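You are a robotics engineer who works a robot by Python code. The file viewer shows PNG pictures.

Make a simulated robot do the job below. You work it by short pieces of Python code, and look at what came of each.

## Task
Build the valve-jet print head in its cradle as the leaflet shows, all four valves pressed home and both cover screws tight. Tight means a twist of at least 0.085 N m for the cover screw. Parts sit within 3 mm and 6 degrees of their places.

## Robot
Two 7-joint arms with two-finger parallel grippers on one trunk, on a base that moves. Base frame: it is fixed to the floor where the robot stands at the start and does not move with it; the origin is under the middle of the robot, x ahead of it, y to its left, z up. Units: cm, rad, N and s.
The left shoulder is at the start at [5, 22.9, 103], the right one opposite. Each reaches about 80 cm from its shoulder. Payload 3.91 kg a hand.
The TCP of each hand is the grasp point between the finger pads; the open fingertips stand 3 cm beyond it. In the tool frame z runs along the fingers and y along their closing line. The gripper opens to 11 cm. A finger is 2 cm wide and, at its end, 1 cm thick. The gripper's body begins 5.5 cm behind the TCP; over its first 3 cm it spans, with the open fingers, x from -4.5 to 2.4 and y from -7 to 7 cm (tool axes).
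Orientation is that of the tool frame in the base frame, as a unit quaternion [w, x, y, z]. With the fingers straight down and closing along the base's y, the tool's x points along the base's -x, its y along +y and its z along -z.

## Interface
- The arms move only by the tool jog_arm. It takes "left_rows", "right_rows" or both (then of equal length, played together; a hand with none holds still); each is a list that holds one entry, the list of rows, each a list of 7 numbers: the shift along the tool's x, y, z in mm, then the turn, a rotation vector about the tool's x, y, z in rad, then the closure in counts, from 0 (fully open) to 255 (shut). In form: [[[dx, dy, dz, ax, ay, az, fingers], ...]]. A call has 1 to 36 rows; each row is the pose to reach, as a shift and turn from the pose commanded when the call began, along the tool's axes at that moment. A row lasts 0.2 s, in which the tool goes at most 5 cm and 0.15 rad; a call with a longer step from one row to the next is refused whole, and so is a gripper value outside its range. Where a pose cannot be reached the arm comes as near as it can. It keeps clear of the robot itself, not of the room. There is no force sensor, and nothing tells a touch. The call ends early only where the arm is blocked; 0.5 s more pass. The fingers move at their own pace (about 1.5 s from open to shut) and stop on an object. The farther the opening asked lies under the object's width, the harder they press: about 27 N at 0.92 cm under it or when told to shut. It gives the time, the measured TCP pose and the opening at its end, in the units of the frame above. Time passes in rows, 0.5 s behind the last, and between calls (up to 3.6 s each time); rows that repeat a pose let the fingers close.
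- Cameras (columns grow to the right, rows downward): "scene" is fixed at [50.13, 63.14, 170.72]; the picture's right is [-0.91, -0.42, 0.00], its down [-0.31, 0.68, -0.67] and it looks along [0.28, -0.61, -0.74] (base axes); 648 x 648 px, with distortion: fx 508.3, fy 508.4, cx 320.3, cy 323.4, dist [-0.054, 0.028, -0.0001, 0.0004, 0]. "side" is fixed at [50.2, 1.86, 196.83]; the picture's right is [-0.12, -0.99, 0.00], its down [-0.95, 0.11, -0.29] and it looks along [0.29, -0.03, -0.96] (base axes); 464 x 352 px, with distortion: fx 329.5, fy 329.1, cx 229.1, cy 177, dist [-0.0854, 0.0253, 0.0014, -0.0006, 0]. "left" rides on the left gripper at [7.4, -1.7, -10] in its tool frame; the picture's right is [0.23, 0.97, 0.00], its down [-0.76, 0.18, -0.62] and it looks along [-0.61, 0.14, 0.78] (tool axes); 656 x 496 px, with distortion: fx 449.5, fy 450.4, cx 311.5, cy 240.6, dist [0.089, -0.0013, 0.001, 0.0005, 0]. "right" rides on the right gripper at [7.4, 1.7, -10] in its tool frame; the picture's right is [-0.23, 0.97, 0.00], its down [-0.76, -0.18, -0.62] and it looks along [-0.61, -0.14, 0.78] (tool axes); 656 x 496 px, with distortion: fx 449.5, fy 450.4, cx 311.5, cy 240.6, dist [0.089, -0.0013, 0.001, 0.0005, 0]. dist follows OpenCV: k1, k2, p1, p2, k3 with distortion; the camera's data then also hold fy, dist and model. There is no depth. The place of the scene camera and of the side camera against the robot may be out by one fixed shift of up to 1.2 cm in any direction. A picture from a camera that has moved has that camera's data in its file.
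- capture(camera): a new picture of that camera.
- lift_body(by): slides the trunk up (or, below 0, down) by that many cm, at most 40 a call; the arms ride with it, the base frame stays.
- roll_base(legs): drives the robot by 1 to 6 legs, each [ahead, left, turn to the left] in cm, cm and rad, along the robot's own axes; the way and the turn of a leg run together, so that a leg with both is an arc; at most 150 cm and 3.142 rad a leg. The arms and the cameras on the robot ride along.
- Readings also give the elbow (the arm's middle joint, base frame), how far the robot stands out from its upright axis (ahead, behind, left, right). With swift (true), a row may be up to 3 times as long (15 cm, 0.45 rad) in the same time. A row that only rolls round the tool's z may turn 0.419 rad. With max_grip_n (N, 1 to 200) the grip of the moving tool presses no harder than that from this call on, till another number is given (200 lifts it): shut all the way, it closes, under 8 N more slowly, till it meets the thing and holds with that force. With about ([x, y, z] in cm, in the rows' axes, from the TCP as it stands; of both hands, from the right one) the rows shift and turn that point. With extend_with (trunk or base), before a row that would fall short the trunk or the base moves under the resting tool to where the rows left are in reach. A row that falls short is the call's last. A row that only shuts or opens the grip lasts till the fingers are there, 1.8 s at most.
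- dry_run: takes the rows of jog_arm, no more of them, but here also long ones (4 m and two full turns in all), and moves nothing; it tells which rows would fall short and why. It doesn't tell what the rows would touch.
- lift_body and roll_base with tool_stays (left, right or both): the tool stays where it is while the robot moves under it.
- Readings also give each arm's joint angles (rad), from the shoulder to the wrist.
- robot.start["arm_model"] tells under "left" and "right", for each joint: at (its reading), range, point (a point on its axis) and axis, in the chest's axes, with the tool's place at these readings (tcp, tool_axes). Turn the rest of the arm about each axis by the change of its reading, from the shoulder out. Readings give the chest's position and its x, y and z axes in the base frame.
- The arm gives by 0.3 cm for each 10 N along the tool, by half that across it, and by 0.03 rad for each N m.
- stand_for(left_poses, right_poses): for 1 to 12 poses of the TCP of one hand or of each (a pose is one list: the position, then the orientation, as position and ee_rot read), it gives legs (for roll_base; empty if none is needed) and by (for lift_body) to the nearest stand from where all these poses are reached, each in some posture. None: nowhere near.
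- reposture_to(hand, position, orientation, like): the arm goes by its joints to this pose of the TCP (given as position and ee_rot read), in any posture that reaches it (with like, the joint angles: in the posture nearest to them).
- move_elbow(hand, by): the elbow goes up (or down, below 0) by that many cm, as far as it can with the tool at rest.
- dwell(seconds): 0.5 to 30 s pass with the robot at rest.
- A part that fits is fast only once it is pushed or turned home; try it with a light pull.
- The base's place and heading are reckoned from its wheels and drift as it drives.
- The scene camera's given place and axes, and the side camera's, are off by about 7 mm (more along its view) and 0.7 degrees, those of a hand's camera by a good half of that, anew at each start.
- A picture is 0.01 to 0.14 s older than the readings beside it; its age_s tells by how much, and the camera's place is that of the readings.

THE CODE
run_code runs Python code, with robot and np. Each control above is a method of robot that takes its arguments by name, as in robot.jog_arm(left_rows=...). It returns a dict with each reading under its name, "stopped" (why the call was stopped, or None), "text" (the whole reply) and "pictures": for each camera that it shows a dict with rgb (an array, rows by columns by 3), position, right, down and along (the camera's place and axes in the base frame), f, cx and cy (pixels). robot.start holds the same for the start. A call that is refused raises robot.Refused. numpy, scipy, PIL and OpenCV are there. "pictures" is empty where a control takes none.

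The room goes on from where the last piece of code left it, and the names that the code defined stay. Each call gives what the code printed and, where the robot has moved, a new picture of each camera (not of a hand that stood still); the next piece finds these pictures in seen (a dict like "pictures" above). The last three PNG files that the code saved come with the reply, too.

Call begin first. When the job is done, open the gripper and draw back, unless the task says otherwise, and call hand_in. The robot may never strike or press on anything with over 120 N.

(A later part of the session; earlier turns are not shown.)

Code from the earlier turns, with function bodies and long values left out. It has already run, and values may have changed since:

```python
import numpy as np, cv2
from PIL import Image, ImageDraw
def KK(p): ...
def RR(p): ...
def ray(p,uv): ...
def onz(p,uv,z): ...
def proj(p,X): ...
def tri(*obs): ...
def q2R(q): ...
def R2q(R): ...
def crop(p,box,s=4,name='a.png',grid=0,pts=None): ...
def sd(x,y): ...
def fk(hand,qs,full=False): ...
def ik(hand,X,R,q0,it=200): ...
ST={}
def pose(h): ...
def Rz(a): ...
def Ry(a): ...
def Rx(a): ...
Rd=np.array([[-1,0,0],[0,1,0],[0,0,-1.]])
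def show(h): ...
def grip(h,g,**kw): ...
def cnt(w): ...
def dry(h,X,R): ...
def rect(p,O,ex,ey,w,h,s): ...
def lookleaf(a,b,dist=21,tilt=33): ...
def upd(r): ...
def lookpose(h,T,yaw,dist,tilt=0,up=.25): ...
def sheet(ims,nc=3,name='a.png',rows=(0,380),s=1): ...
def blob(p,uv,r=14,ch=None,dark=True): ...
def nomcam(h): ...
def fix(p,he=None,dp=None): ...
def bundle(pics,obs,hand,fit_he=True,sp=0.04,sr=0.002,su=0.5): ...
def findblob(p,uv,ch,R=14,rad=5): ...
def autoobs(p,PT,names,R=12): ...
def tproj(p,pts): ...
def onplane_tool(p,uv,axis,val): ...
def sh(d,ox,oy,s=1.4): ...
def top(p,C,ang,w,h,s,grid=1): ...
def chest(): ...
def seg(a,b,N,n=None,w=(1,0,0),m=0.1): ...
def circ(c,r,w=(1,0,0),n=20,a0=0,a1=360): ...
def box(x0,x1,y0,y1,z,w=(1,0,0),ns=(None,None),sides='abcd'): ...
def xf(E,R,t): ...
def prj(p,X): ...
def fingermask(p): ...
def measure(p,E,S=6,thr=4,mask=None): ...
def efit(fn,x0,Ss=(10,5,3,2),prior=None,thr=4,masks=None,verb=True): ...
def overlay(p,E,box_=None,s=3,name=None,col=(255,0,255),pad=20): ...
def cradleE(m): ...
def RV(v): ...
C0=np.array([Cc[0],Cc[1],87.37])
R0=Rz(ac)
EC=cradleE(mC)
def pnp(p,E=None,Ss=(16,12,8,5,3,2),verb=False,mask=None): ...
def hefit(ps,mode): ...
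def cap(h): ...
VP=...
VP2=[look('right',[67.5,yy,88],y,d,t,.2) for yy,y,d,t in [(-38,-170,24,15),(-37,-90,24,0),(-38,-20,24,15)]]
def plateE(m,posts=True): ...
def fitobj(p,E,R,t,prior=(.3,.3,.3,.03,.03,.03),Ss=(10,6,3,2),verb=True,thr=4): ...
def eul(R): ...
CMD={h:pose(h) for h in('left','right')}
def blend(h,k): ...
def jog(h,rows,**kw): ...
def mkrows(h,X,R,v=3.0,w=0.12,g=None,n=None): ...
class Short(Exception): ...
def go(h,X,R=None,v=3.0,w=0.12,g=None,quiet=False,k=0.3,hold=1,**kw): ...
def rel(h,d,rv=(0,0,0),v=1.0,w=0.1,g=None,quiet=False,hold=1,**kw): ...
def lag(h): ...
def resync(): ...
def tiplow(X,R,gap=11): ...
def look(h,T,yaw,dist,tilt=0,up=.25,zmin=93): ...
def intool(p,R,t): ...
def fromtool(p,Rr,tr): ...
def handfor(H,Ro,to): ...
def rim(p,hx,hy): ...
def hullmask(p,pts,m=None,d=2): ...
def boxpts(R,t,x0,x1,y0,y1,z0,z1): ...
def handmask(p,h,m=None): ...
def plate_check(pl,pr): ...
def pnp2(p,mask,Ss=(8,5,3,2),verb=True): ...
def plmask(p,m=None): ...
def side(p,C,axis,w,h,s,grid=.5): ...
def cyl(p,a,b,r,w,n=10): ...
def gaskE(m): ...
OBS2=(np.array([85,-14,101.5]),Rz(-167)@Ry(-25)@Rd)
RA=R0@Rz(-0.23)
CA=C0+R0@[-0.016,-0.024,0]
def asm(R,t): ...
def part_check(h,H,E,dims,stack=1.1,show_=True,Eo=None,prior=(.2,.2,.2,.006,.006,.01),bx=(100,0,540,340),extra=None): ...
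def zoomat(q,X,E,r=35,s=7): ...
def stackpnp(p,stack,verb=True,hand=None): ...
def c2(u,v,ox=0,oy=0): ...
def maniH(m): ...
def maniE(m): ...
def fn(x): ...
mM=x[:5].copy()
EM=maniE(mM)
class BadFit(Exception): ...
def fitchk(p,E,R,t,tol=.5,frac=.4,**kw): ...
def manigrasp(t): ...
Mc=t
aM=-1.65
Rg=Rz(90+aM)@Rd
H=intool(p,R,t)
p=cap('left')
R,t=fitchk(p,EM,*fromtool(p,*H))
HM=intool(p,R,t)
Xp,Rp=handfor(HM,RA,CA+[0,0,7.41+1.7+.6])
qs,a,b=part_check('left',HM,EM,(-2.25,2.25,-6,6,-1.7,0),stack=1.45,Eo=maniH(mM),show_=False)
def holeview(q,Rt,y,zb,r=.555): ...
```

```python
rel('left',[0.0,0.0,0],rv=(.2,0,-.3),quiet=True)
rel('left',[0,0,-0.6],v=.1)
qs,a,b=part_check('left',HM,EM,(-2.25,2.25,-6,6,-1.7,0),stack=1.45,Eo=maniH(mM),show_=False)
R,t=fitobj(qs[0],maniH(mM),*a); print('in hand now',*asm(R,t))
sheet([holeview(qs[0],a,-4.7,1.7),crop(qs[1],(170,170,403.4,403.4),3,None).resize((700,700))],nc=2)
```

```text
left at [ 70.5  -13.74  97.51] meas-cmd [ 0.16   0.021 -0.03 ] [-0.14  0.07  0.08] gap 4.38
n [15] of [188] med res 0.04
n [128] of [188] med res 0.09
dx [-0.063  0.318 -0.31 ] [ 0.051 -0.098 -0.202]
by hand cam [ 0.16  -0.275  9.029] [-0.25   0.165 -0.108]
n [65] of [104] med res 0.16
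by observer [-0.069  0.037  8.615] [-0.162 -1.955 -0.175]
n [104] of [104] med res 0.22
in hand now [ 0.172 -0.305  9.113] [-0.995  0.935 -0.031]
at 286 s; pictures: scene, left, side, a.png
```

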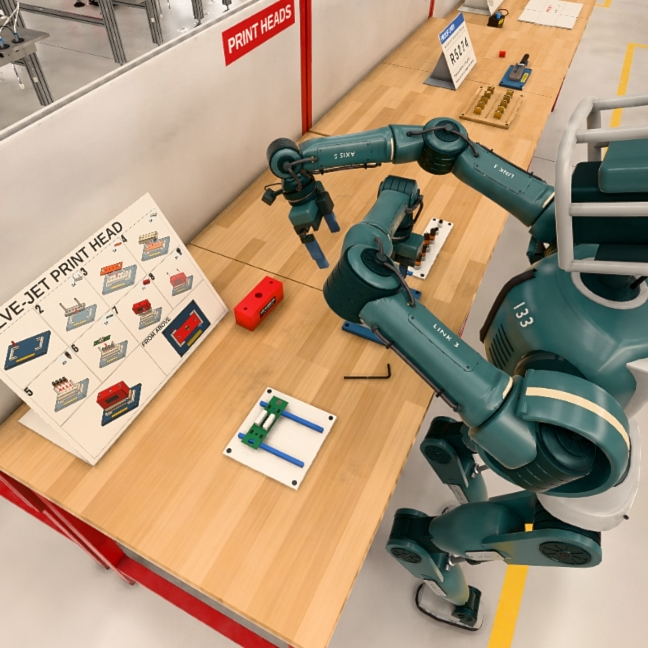

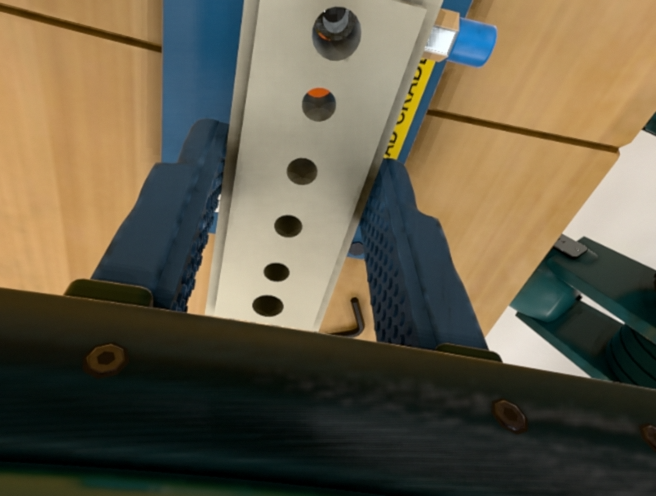

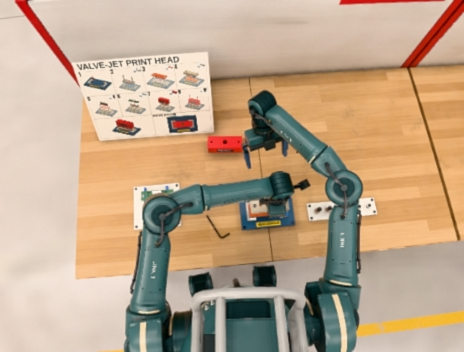

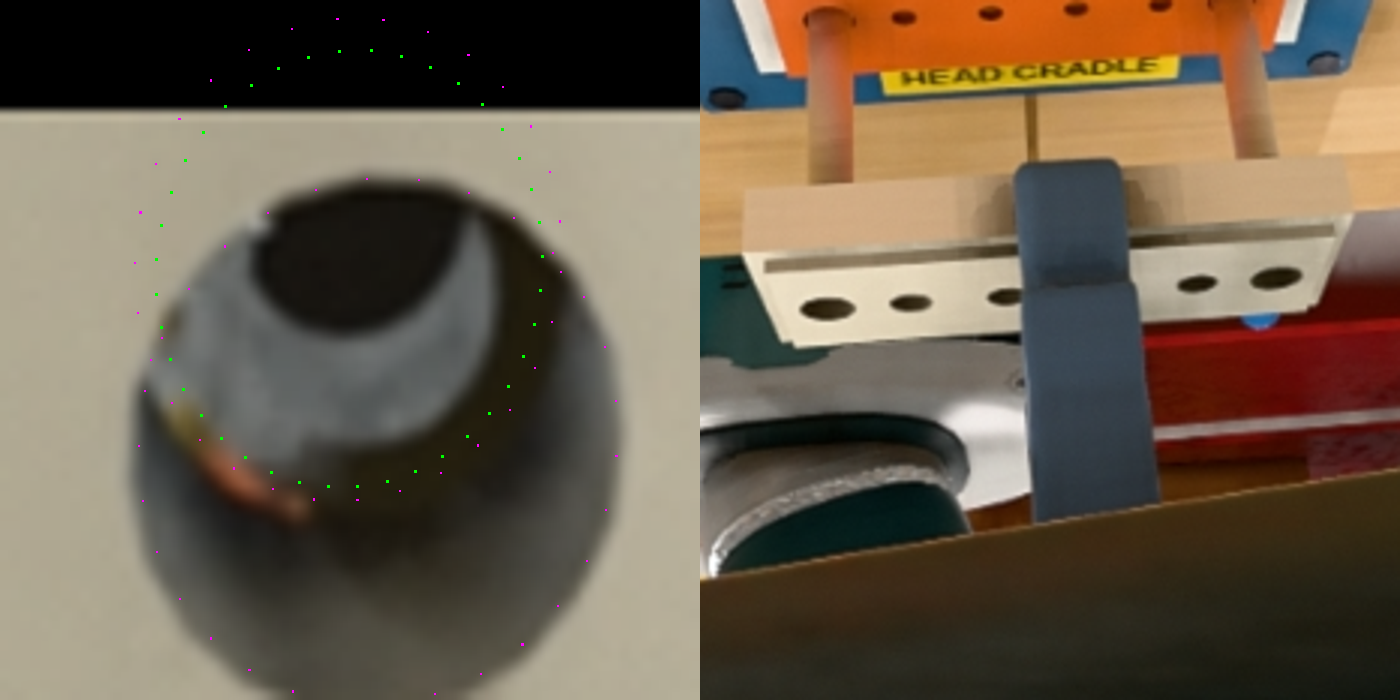

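```python
def pnp2(p,mask,Ss=(8,5,3,2),verb=True):
    q=pnp(p,EC,Ss,verb,mask)
    if efit.M[0][2].sum()<40: q=dict(fix(p)); q['dx']=np.zeros(6)
    return q
def dlag(h): return (pose(h)[0]-CMD[h][0])
def descend(h,dz,step=1.0,v=.25,lim=.3):
    l0=dlag(h)[2]; done=0
    while done<dz-1e-6:
        s=min(step,dz-done); rel(h,[0,0,-s],v=v); done+=s
        if dlag(h)[2]>lim: print('lagging: stop at',done); return False
    return True
if descend('left',5.0):
    qs,a,b=part_check('left',HM,EM,(-2.25,2.25,-6,6,-1.7,0),stack=1.45,Eo=maniH(mM))
```

```text
left at [ 70.3  -13.74  96.48] meas-cmd [-0.04   0.021 -0.06 ] [-0.14  0.07  0.08] gap 4.38
left at [ 70.43 -13.87  95.53] meas-cmd [ 0.09  -0.109 -0.01 ] [-0.14  0.07  0.08] gap 4.38
left at [ 70.39 -13.83  94.49] meas-cmd [ 0.05  -0.069 -0.05 ] [-0.3   0.24  0.08] gap 4.38
left at [ 70.52 -13.76  93.47] meas-cmd [ 0.18   0.001 -0.07 ] [-0.23 -0.01  0.08] gap 4.38
left at [ 70.53 -13.89  92.42] meas-cmd [ 0.19  -0.129 -0.12 ] [-0.39  0.16  0.08] gap 4.38
n [35] of [188] med res 0.13
n [80] of [188] med res 0.14
dx [0. 0. 0.] [ 0.046 -0.095 -0.2  ]
by hand cam [ 0.165 -0.119  3.615] [-0.441  0.202 -0.102]
n [77] of [104] med res 0.15
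by observer [ 0.045 -0.033  3.629] [-0.253  0.216  0.172]
at 291 s; pictures: scene, left, side, a.png
```

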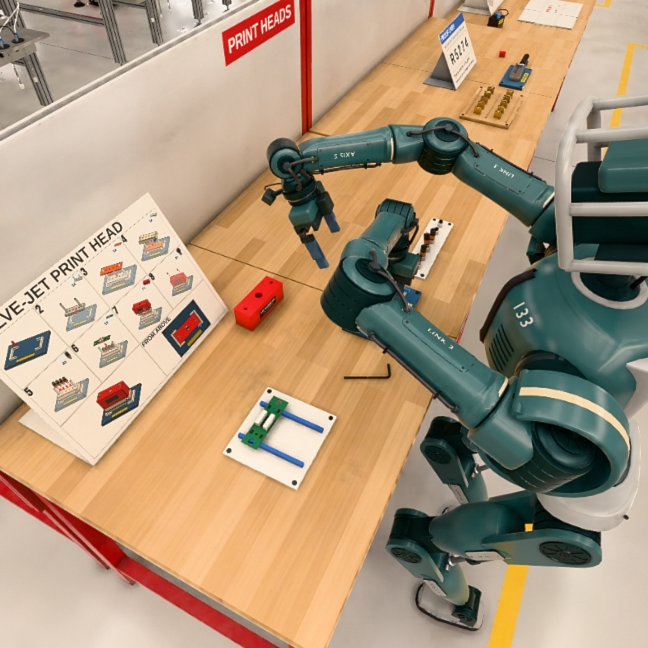

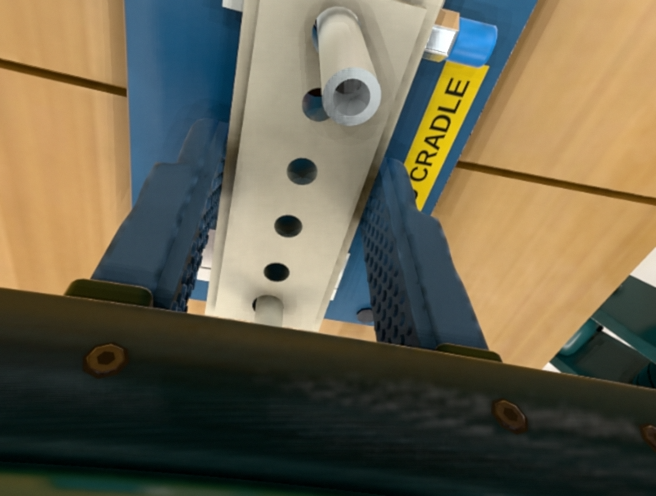

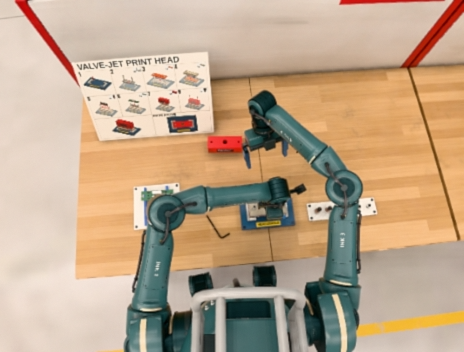

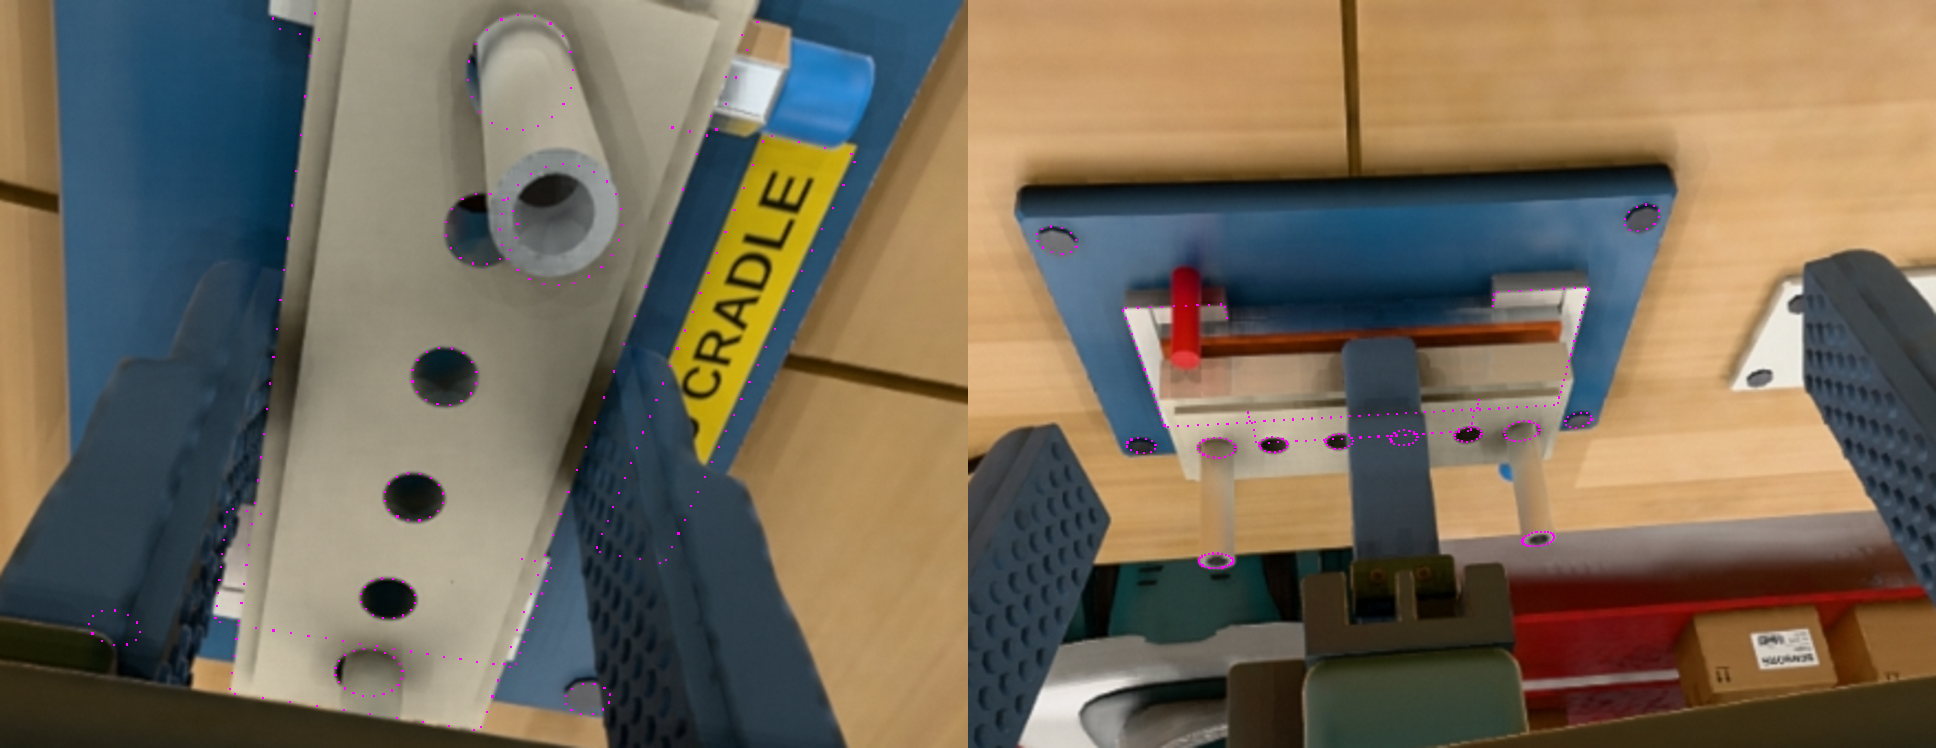

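```python
rel('left',[-0.05,0.02,-0.6],rv=(.2,0,0),v=.12)
qs,a,b=part_check('left',HM,EM,(-2.25,2.25,-6,6,-1.7,0),stack=1.45,Eo=maniH(mM),show_=False)
grip('left',cnt(6.2))
rel('left',[0,0,8.5],v=2)
go('left',[70,-14,101.5],Rz(88)@Rd,g=0,quiet=True); ql=stackpnp(cap('left'),3.2)
go('left',[69,-11,102],Rz(25)@Rd,g=0,quiet=True); q3=stackpnp(cap('left'),3.2)
go('left',[70,8,105],Rz(60)@Rd,g=0,quiet=True)
qr=stackpnp(cap('right'),3.2)
E4=maniH(mM)[:64]
x=efit(lambda x:[(q,xf(E4,RV(x[3:])@RA,CA+[0,0,3.13]+RA@x[:3])) for q in(ql,q3,qr)],np.zeros(6),Ss=(5,3,2),prior=[1,1,1,.01,.001,.01]); print(x[:3]+[0,0,3.13],np.degrees(x[3:]))
RM_,tM_=RV(x[3:])@RA,CA+[0,0,3.13]+RA@x[:3]
side(qr,C0+R0@[2.19,0,2],R0[:,1],14,5,100).save('a.png')
```

```text
left at [ 70.41 -13.69  91.92] meas-cmd [ 0.12   0.051 -0.02 ] [-0.26  0.15  0.08] gap 4.38
n [38] of [188] med res 0.08
n [84] of [188] med res 0.15
dx [0. 0. 0.] [ 0.053 -0.094 -0.2  ]
by hand cam [0.08  0.137 3.134] [-0.157  0.261 -0.085]
n [70] of [104] med res 0.15
by observer [-0.053  0.032  3.075] [ 0.103  0.261 -0.03 ]
left gap 6.18
left at [ 70.18 -13.74 100.42] meas-cmd [-0.11   0.001 -0.02 ] [-0.18  0.07  0.08] gap 6.18
n [100] of [188] med res 0.07
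n [58] of [188] med res 0.11
n [84] of [188] med res 0.21
n [64, 63, 64] of [64, 64, 64] med res 0.13
[0.044 0.039 3.151] [-0.104 -0.005  0.028]
at 301 s; pictures: scene, left, side, a.png
```

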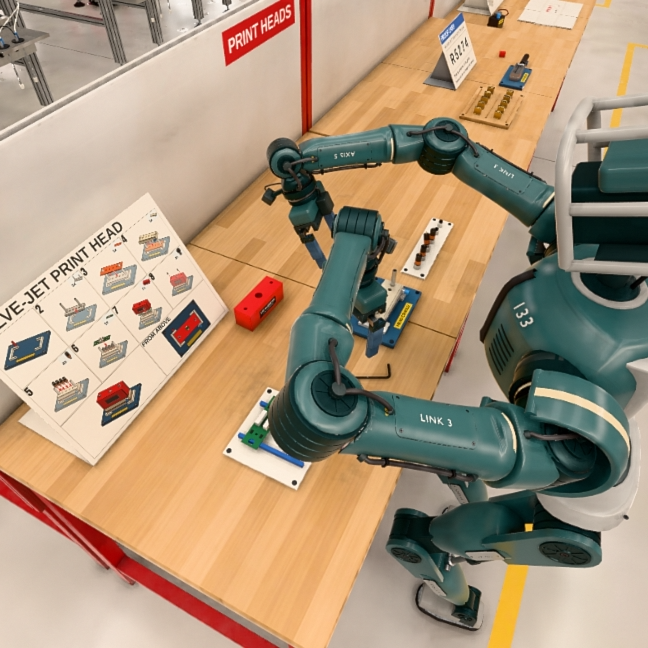

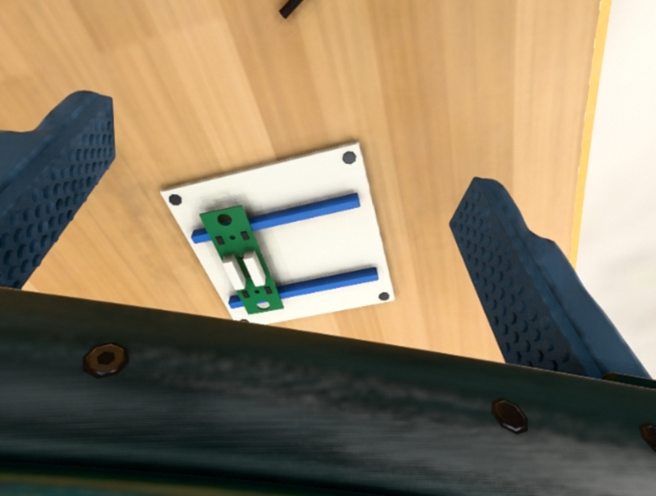

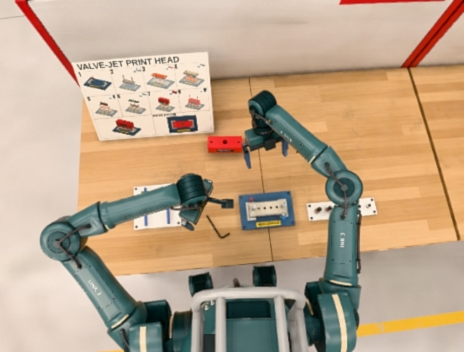

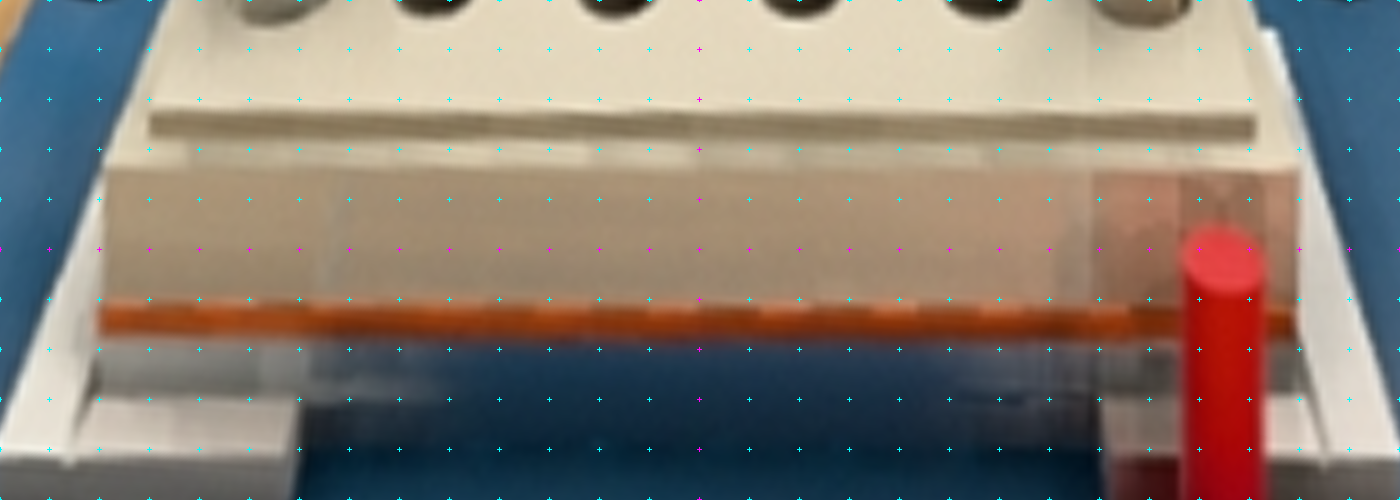

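```python
o=[dict(v1=(222,203),v2=(308,198),v3=(395,194),v4=(482,188)),dict(v1=(296,89),v2=(314,169),v3=(329,232),v4=(341,285)),dict(v1=(396,174),v2=(319,211),v3=(252,242),v4=(192,269))]
VT={}
for n in o[0]: VT[n],e=tri(*[(p,d[n]) for p,d in zip(VP,o)]); print(n,VT[n],e)
def sidev(p,C,w,h,s,grid=.25,ax=None):
    C=np.array(C,float); ax=np.array([0,0,1.]) if ax is None else ax; v=p['position']-C; e1=np.cross(ax,v); e1/=np.linalg.norm(e1)
    im=Image.fromarray(rect(p,C,e1,ax,w,h,s)); d=ImageDraw.Draw(im)
    for a in np.arange(-int(w/2/grid),int(w/2/grid)+1)*grid:
        for b in np.arange(-int(h/2/grid),int(h/2/grid)+1)*grid:
            X=(a+w/2)*s-.5;Y=(h/2-b)*s-.5; c=(255,0,255) if (abs(a)<1e-6 or abs(b-round(b))<1e-6) else (0,255,255)
            d.rectangle([X-.7,Y-.7,X+.7,Y+.7],fill=c)
    return im
t3=tri((VP2[0],(120+312/1.5,272/1.5)),(VP2[1],(120+(999-660)/1.5,315/1.5)),(VP2[2],(120+(1611-1320)/1.5,331/1.5))); print(t3)
ax3=t3[0]-(VT['v3']*[1,1,0]+[0,0,87.1]); ax3/=np.linalg.norm(ax3); print(ax3,np.degrees(np.arccos(ax3[2])))
sheet([sidev(VP[5],np.r_[VT['v4'][:2],89],3,7,130),sidev(VP2[2],np.r_[VT['v2'][:2],89],3,7,130),sidev(VP2[2],t3[0]-ax3*2.5,3,7,130,ax=ax3),sidev(VP[3],t3[0]-ax3*2.5,3,7,130,ax=ax3),sidev(VP2[1],t3[0]-ax3*2.5,3,7,130,ax=ax3)],nc=5)
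```

```text
v1 [ 68.014 -30.485  90.768] [0.024, 0.043, 0.039]
v2 [ 67.965 -34.052  90.809] [0.011, 0.029, 0.019]
v3 [ 67.899 -37.619  90.837] [0.018, 0.02, 0.031]
v4 [ 67.826 -41.198  90.832] [0.039, 0.075, 0.038]
(array([ 68.96 , -38.807,  90.986]), [0.055, 0.077, 0.089])
[ 0.253 -0.283  0.925] 22.283984562781438
at 301 s; pictures: a.png
```

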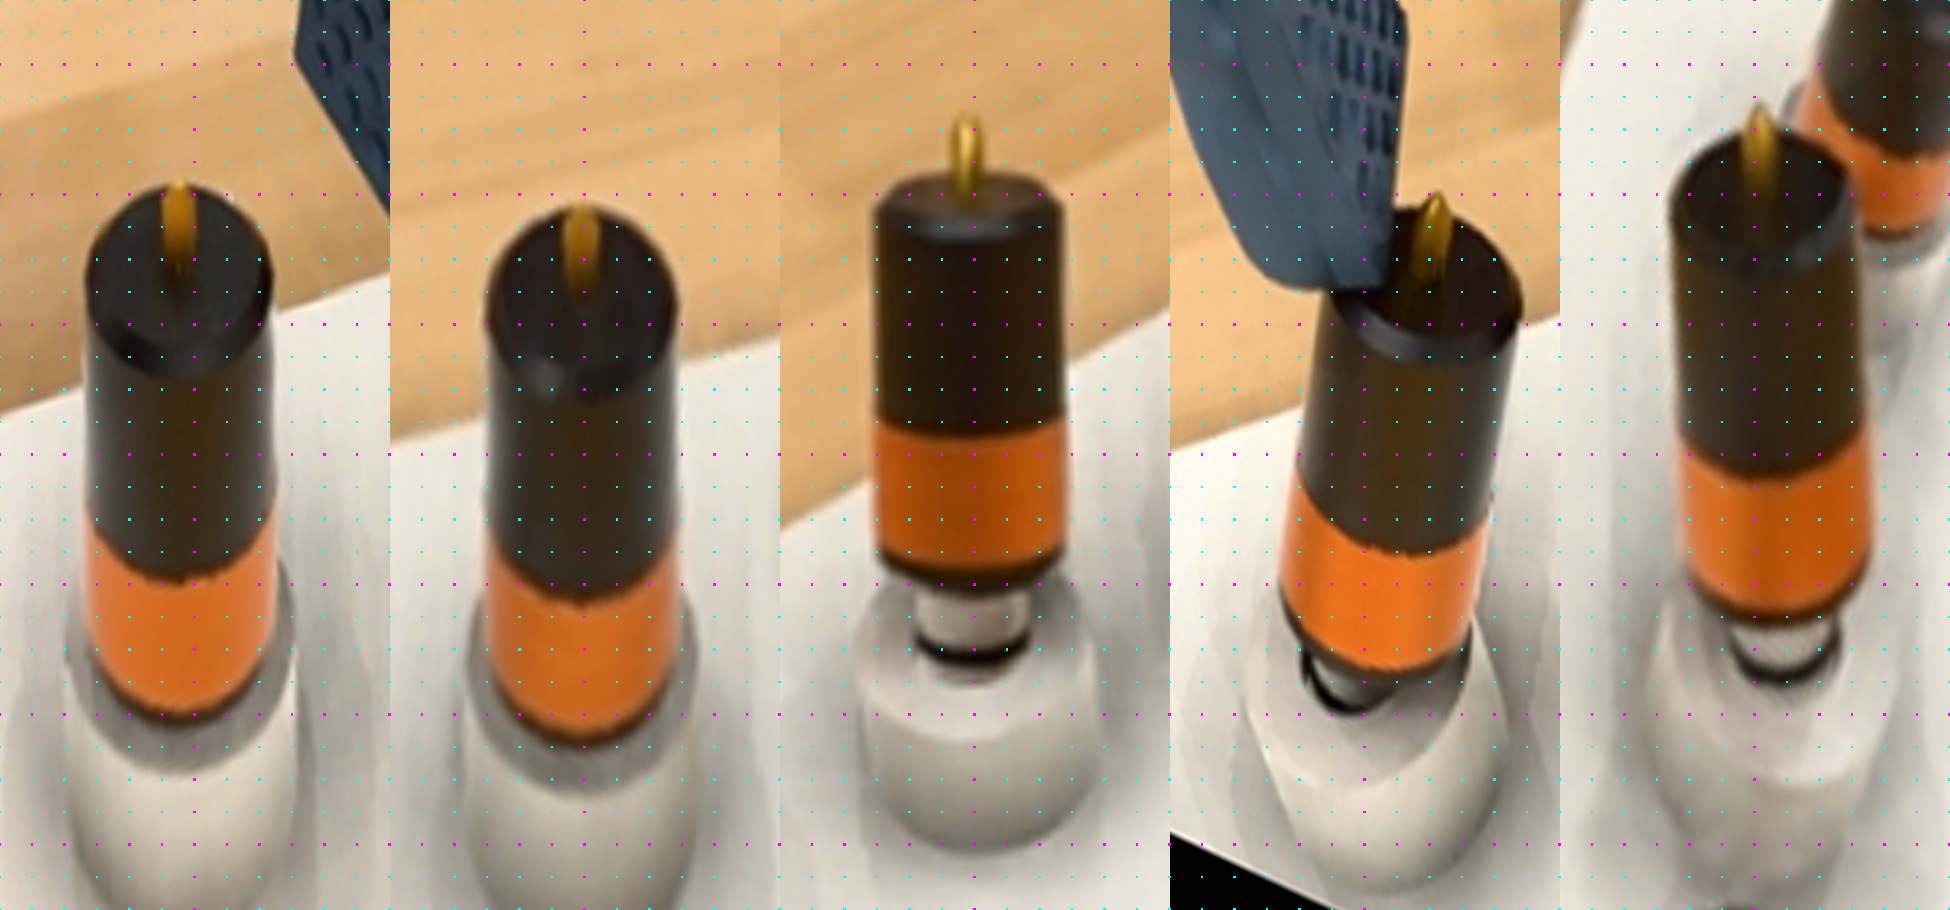

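```python
def frame(ax):
    ax=np.array(ax,float); ax/=np.linalg.norm(ax); e1=np.cross([0,1,0],ax); e1/=np.linalg.norm(e1); return np.c_[e1,np.cross(ax,e1),ax]
def arc(p,c,ax,r,near,w,n=12,span=70,flip=False):
    F=frame(ax); v=F.T@(p['position']-c); a=np.degrees(np.arctan2(v[1],v[0]))+(0 if near else 180)
    return xf(circ((0,0,0),r,w,n,a-span,a+span),F,np.array(c,float))
def valveE(p,b,ax,m,parts='tsbopl'):
    r,z0,z1,z2,rt,z3=m; ax=np.array(ax,float); ax=ax/np.linalg.norm(ax); b=np.array(b,float); o=[]
    if 't' in parts: o.append(arc(p,b+ax*z2,ax,rt,False,(-.3,-.3,-.3),12,50))
    if 's' in parts: o.append(cyl(p,b+ax*(z1+.1),b+ax*(z2-.2),r,(-.3,-.3,-.3),8))
    if 'b' in parts: o.append(arc(p,b+ax*z1,ax,r,True,(-1,0,0),14,65))
    if 'o' in parts: o.append(cyl(p,b+ax*(z0+.1),b+ax*(z1-.1),r,(.5,0,-.7),5))
    if 'l' in parts: o.append(arc(p,b+ax*z0,ax,r,True,(1,0,-.5),14,65))
    if 'p' in parts: o.append(cyl(p,b+ax*(z2+.2),b+ax*(z2+.5),z3,(1,.3,-.5),3))
    return np.vstack(o)
mV=[.725,.2,1.25,2.95,.62,.13]
views=[(VP[0],'v1'),(VP[0],'v2'),(VP[2],'v1'),(VP[2],'v2'),(VP[2],'v4'),(VP[5],'v4'),(VP[3],'v4'),(VP2[0],'v2'),(VP2[0],'v4'),(VP2[2],'v1'),(VP2[2],'v2'),(VP2[2],'v4'),(VP[1],'v1'),(VP[1],'v2')]
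VB={n:np.r_[VT[n][:2],87.35] for n in VT}
def fn(x):
    m=list(x[:6]); m[1]=.2
    return [(p,valveE(p,VB[n]+x[7+3*i:10+3*i]+[0,0,x[6]],[0,0,1],m)) for i,(p,n) in enumerate(views)]
x=efit(fn,np.r_[mV,0,np.zeros(3*len(views))],Ss=(6,4,2),prior=[.2]*7+[.07]*(3*len(views))); print(x[:7]); mV=x[:6].copy(); mV[1]=.2
for n in('v1','v2','v4'):
    VB[n]=VB[n]+[0,0,x[6]]+np.mean([x[7+3*i:10+3*i] for i,v in enumerate(views) if v[1]==n],0); print(n,VB[n])
sheet([zoomat(p,VB[n]+[0,0,1.5],valveE(p,VB[n],[0,0,1],mV),r=55,s=4) for p,n in [views[i] for i in(1,3,5,6)]],nc=4)
```

```text
n [72, 72, 72, 72, 72, 72, 72, 72, 72, 71, 72, 72, 58, 69] of [72, 72, 72, 72, 72, 72, 72, 72, 72, 72, 72, 72, 72, 72] med res 0.13
[0.721 0.2   1.118 2.633 0.713 0.128 0.271]
v1 [ 68.006 -30.441  87.685]
v2 [ 67.933 -34.058  87.629]
v4 [ 67.743 -41.248  87.621]
at 301 s; pictures: a.png
```

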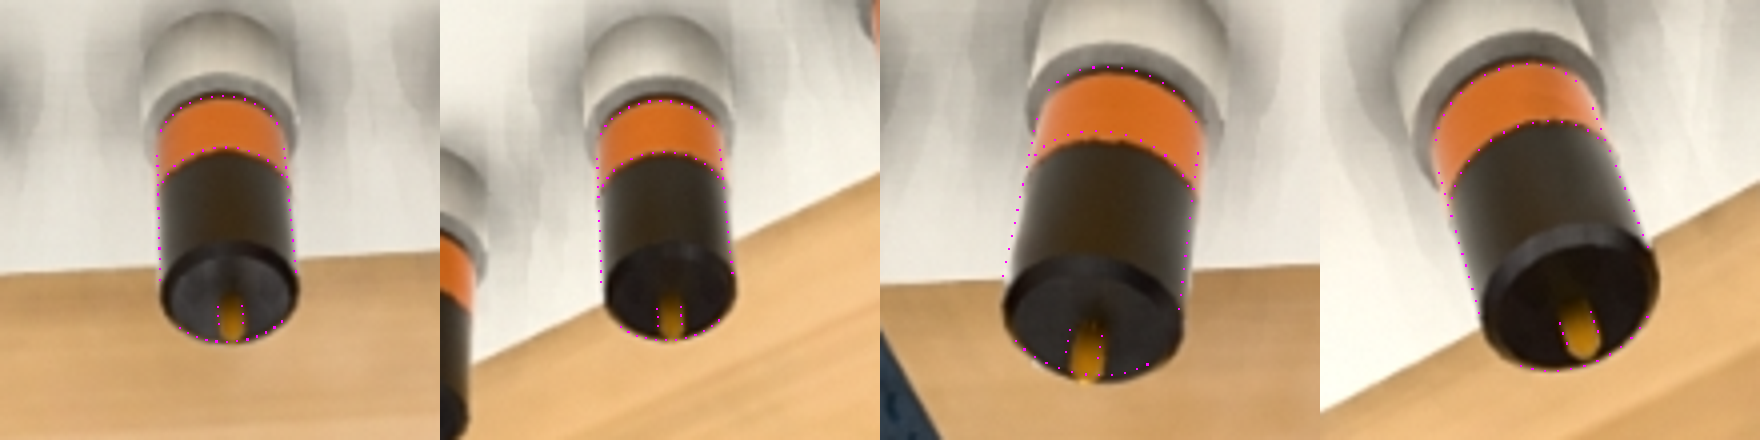

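```python
RVg=Rz(-91.7)@Rd
go('right',[80,-30,104],Rz(-120)@Rd,quiet=True)
go('right',VB['v1']+[0,0,8],RVg,g=cnt(3.2))
def vfit(p,b,ax=(0,0,1),parts='tsbolp',prior=(.2,.2,.1,.01,.01),Ss=(8,5,3,2),mask=None,verb=True):
    ps=p if isinstance(p,list) else [p]; F=frame(ax); b=np.array(b,float)
    def un(x): 
        a=F@np.array([x[3],x[4],1.]); a/=np.linalg.norm(a); return b+x[:3]+1.5*(F[:,2]-a),a
    x=efit(lambda x:[(q,valveE(q,*un(x),mV,parts)) for q in ps],np.zeros(5),Ss=Ss,prior=prior,masks=mask,verb=verb)
    return un(x)
p=cap('right'); b,ax=vfit(p,VB['v1']); print(b,ax,b-VB['v1'])
go('left',[78,0,105],Rz(150)@Rd,quiet=True)
OBL=(np.array([83.5,-9,99.5]),Rz(188)@Ry(-13)@Rd)
go('left',OBL[0]+[0,2,3],OBL[1]); go('left',*OBL)
zoomat(p,b+[0,0,1.5],valveE(p,b,ax,mV),r=60,s=5).save('a.png')
```

```text
right [ 68.   -30.3   95.85] rot [  0.162   0.002 -91.621] gap 3.17 q [ 1.955  1.312 -1.88   2.206 -1.461  1.56  -0.654] el [47.22, -52.19, 114.73]
n [70] of [72] med res 0.22
[ 67.949 -30.431  87.758] [0.003 0.    1.   ] [-0.057  0.01   0.073]
left [ 83.42  -6.89 102.51] rot [  -0.236  -12.88  -171.777] gap 10.94 q [ 1.895 -0.222 -1.948  0.679 -0.843  1.684  0.977] el [66.15, 14.35, 120.6]
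left [83.51 -9.02 99.42] rot [   0.161  -12.793 -172.167] gap 10.94 q [ 1.829 -0.286 -1.962  0.609 -0.864  1.648  0.969] el [66.28, 12.73, 118.66]
at 311 s; pictures: scene, right, left, side, a.png
```

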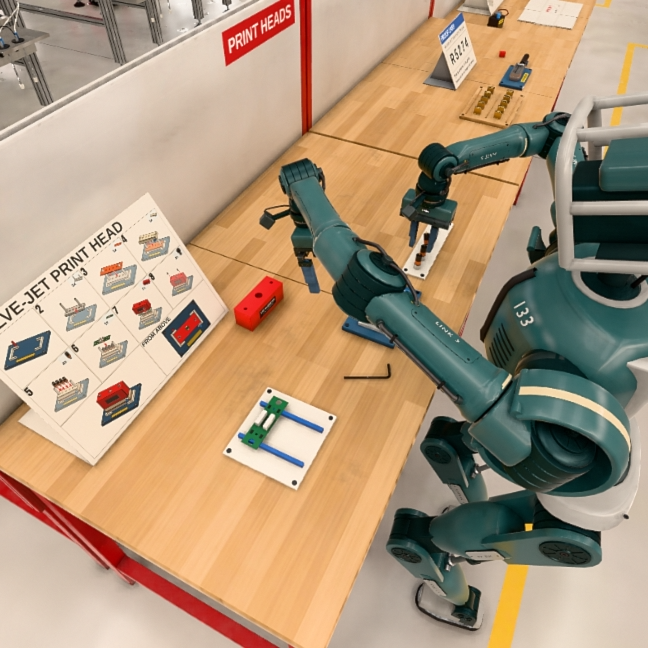

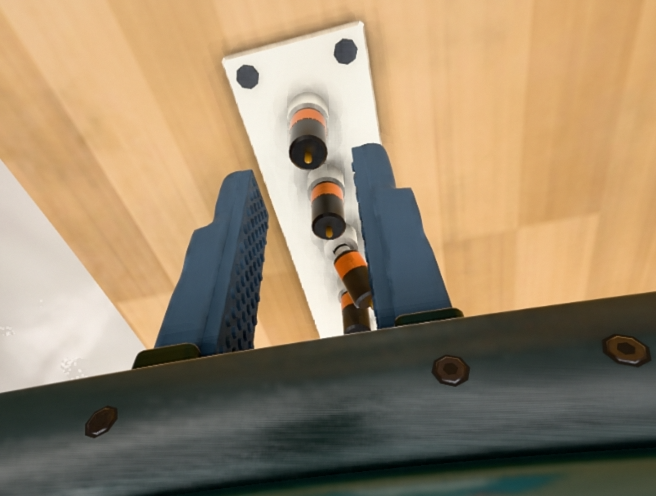

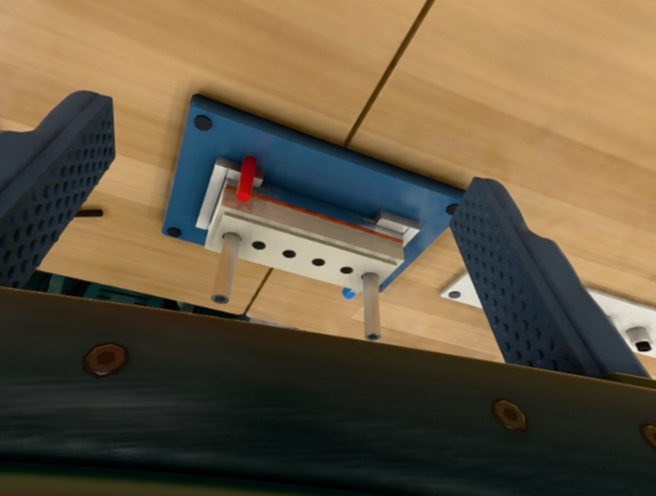

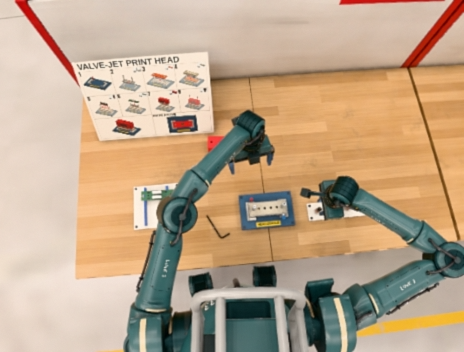

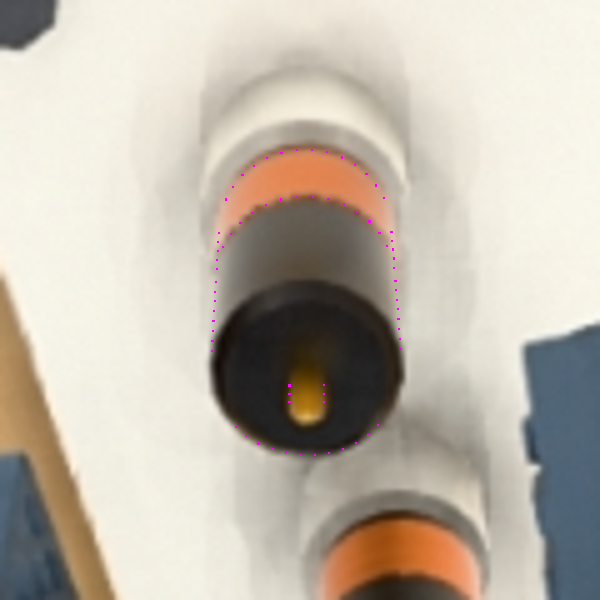

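```python
OBL=(np.array([83,-9,101]),Rz(188)@Ry(-13)@Rd); go('left',*OBL,quiet=True)
def takevalve(b0,R=RVg):
    go('right',b0+[0,0,6.8],R,g=cnt(3.0),quiet=True)
    p=cap('right'); b,ax=vfit(p,b0)
    if efit.M[0][2].sum()<50 or np.linalg.norm(b-b0)>.35: raise BadFit((b-b0))
    b[2]=b0[2]
    go('right',b+[0,0,4.05],R,v=.7,k=0,quiet=True); lag('right')
    p=cap('right'); b1,ax=vfit(p,b,prior=(.2,.2,.05,.01,.01)); X,Rt=p['tcp']; o=Rt.T@(b1-X); print('in tool before',o)
    if efit.M[0][2].sum()<50 or np.linalg.norm(b1-b)>.3: raise BadFit((b1-b))
    if np.abs(o[:2]).max()>.05: rel('right',Rt@[o[0],o[1],0],quiet=True)
    grip('right',255,max_grip_n=200)
    rel('right',[0,0,2],v=.4); rel('right',[0,0,4],v=2,quiet=True)
    p=cap('right'); X,Rt=p['tcp']; b,ax=vfit(p,X+Rt@[0,0,o[2]],-Rt[:,2],parts='tblp',prior=(.1,.1,.05,.02,.02),mask=[np.zeros((496,656),np.uint8)])
    HV=(Rt.T@(b-X),Rt.T@ax); print('in tool',HV)
    return HV,zoomat(p,b+ax*1.2,valveE(p,b,ax,mV),r=70,s=5)
HV,im=takevalve(np.array([67.98,-30.44,87.68])); im.save('a.png')
```

```text
n [69] of [72] med res 0.26
right at [ 67.99 -30.59  91.74] meas-cmd [-0.01  -0.069  0.01 ] [-0.08  0.08 -0.08] gap 3.05
n [68] of [72] med res 0.19
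in tool before [0.119 0.016 4.084]
right gap 1.35
right at [ 67.99 -30.46  93.73] meas-cmd [-0.029 -0.058  0.   ] [-0.08  0.08 -0.08] gap 1.35
n [43] of [46] med res 0.15
in tool (array([-0.045,  0.021,  4.063]), array([ 0.005,  0.   , -1.   ]))
at 318 s; pictures: scene, right, left, side, a.png
```

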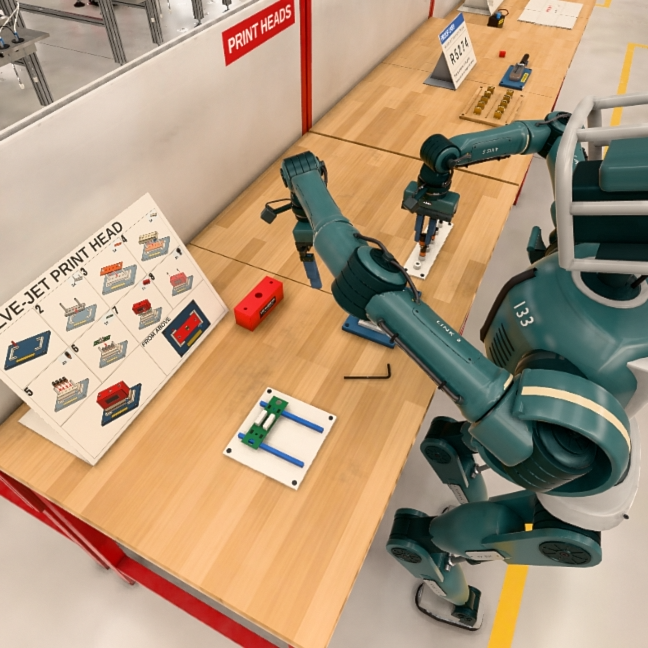

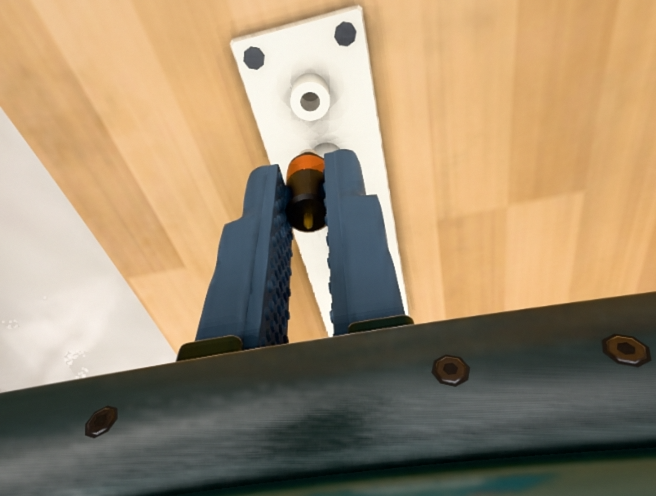

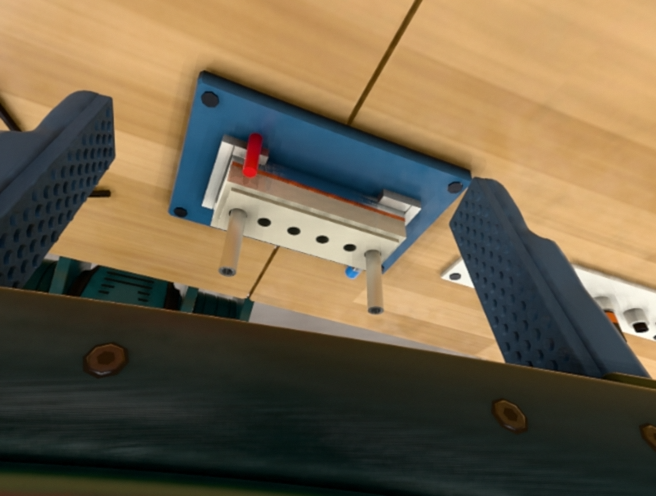

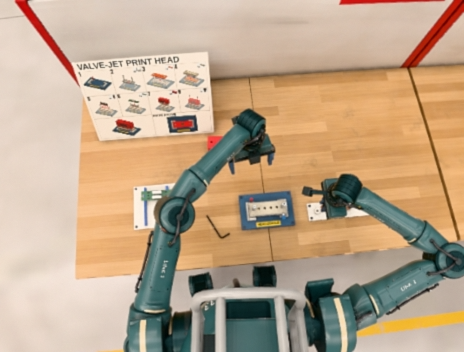

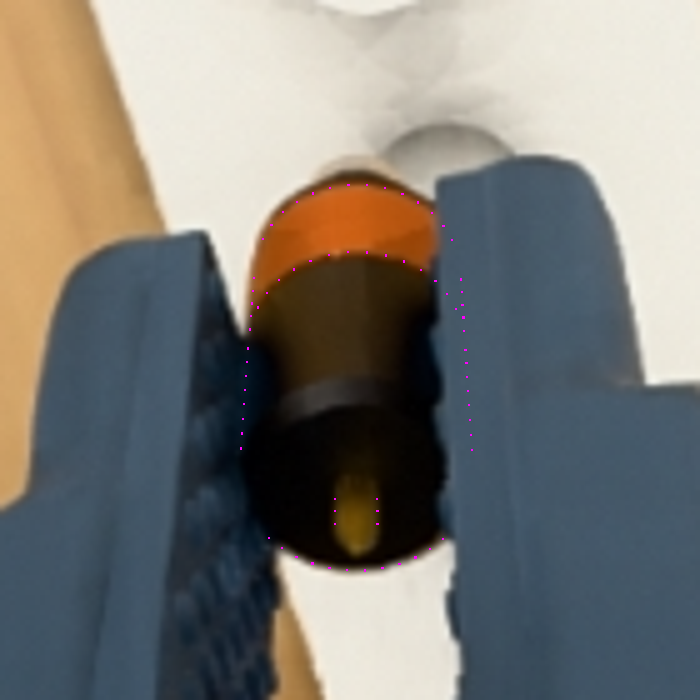

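```python
PORT={y:tM_+RM_@[0,y,0] for y in(-3,-1,1,3)}
DONE={}
def cylpts(b,ax,r,z0,z1):
    F=frame(ax); a=np.radians(np.arange(0,360,30)); return np.vstack([np.c_[r*np.cos(a),r*np.sin(a),0*a+z] for z in(z0,z1)])@F.T+b
def pnp3(p,held=None,hand=None,verb=True):
    m=fingermask(p)
    for y in(-4.7,4.7): m=hullmask(p,cylpts(CA+RA@[0,y,0],[0,0,1],.55,3.1,7.45),m)
    for y,z in DONE.items(): m=hullmask(p,cylpts(PORT[y],[0,0,1],.78,0,2.9+z),m)
    if held is not None: m=hullmask(p,cylpts(held[0],held[1],.8,0,3),m); m=hullmask(p,cylpts(held[0],held[1],.5,-1.2,0),m)
    if hand and hand!=p['hand']: m=handmask(p,hand,m)
    m2=hullmask(p,boxpts(RA,CA,-2.25,2.25,-6.05,6.05,0,3.1),m.copy()); m2=hullmask(p,boxpts(RA,CA,-3.9,-2,-5.5,-4.3,1.5,2.8),m2)
    q=fix(p); Em=xf(maniH(mM)[:64],RM_,tM_); Ec=xf(EC,R0,C0)
    def T(E,x): D=RV(x[3:]); return xf(E,D,C0+x[:3]-D@C0)
    x=efit(lambda x:[(q,T(Ec,x)),(q,T(Em,x))],np.zeros(6),Ss=(10,6,3,2),prior=[.3,.3,.3,.005,.005,.005],masks=[m2,m],verb=verb)
    D=RV(x[3:]); o=dict(q); o['position']=C0+D.T@(q['position']-C0-x[:3]); o['right'],o['down'],o['along']=RR(q)@D; o['dx']=x
    return o
def corr(q,X): D=RV(q['dx'][3:]); return C0+D.T@(X-C0-q['dx'][:3])
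def spig(p,b,ax,r=.4,z0=-.9,z1=-.1): return cyl(p,b+ax*z0,b+ax*z1,r,(1,1,1),6)
def vcheck(y,HV,pic=True):
    pr=cap('right'); pl=cap('left'); X,Rt=pr['tcp']; b=X+Rt@HV[0]; ax=Rt@HV[1]
    qr=pnp3(pr,(b,ax)); b=corr(qr,b); ql=pnp3(pl,(b,ax),'right'); print('dx',qr['dx'][:3],ql['dx'][:3])
    print('by hand cam',RA.T@(b-PORT[y]),np.degrees(ax[:2]))
    mk=np.zeros((496,656),np.uint8); 
    ml=fingermask(pl); Xr=corr(qr,X); g=ST['right_finger_gap']/2
    s=np.sign((pl['position']-Xr)@Rt[:,1]); ml=hullmask(ql,boxpts(Rt,Xr,-1.02,1.02,s*g,s*(g+1.05),-5,2.95),ml,d=1)
    F=frame(ax)
    def un(x):
        a=F@np.array([x[3],x[4],1.]); a/=np.linalg.norm(a); return b+x[:3]+1.5*(F[:,2]-a),a
    x=efit(lambda x:[(qr,valveE(qr,*un(x),mV,'tblp')),(ql,valveE(ql,*un(x),mV,'ol'))],np.zeros(5),Ss=(4,3,2),prior=(.1,.1,.1,.01,.01),masks=[mk,ml])
    b2,a2=un(x); d=RA.T@(b2-a2*0.9-PORT[y]); print('both: body',RA.T@(b2-PORT[y]),'spigot end',d,np.degrees(a2[:2]))
    if pic:
        Eh=xf(circ((0,0,0),.42,n=24),np.eye(3),PORT[y])
        sheet([zoomat(qr,b2,np.vstack([valveE(qr,b2,a2,mV),Eh]),r=50,s=6),zoomat(ql,b2,np.vstack([valveE(ql,b2,a2,mV,'ol'),Eh]),r=30,s=10),sidev(ql,PORT[y]+[0,0,1],4,4,150)],nc=3)
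    return b2,a2,qr,ql
def overport(y,HV,h=2.0):
    X,R=CMD['right']; go('right',[X[0],X[1],101.5],R,quiet=True)
    a=R@HV[1]; Rn=RV(np.cross(a,[0,0,1]))@R
    T=PORT[y]+[0.03,-0.05,-0.15]-Rn@HV[0]
    go('right',[T[0],T[1],101.5],Rn,quiet=True); go('right',T+[0,0,h],Rn,v=1.2)
overport(-3,HV); r_=vcheck(-3,HV)
```

```text
right [ 70.16 -16.43  96.36] rot [  0.077   0.244 -91.783] gap 1.35 q [ 1.929  0.827 -1.85   2.128 -1.372  1.433 -0.279] el [59.21, -44.42, 118.91]
n [68, 39] of [188, 64] med res 0.18
n [75, 64] of [188, 64] med res 0.18
dx [ 0.08  -0.108 -0.218] [ 0.163 -0.035 -0.015]
by hand cam [-0.095  0.016  2.013] [-0.058  0.005]
n [44, 0] of [46, 24] med res 0.13
both: body [-0.107  0.007  1.994] spigot end [-0.108  0.007  1.094] [0.068 0.038]
at 322 s; pictures: scene, right, side, a.png
```

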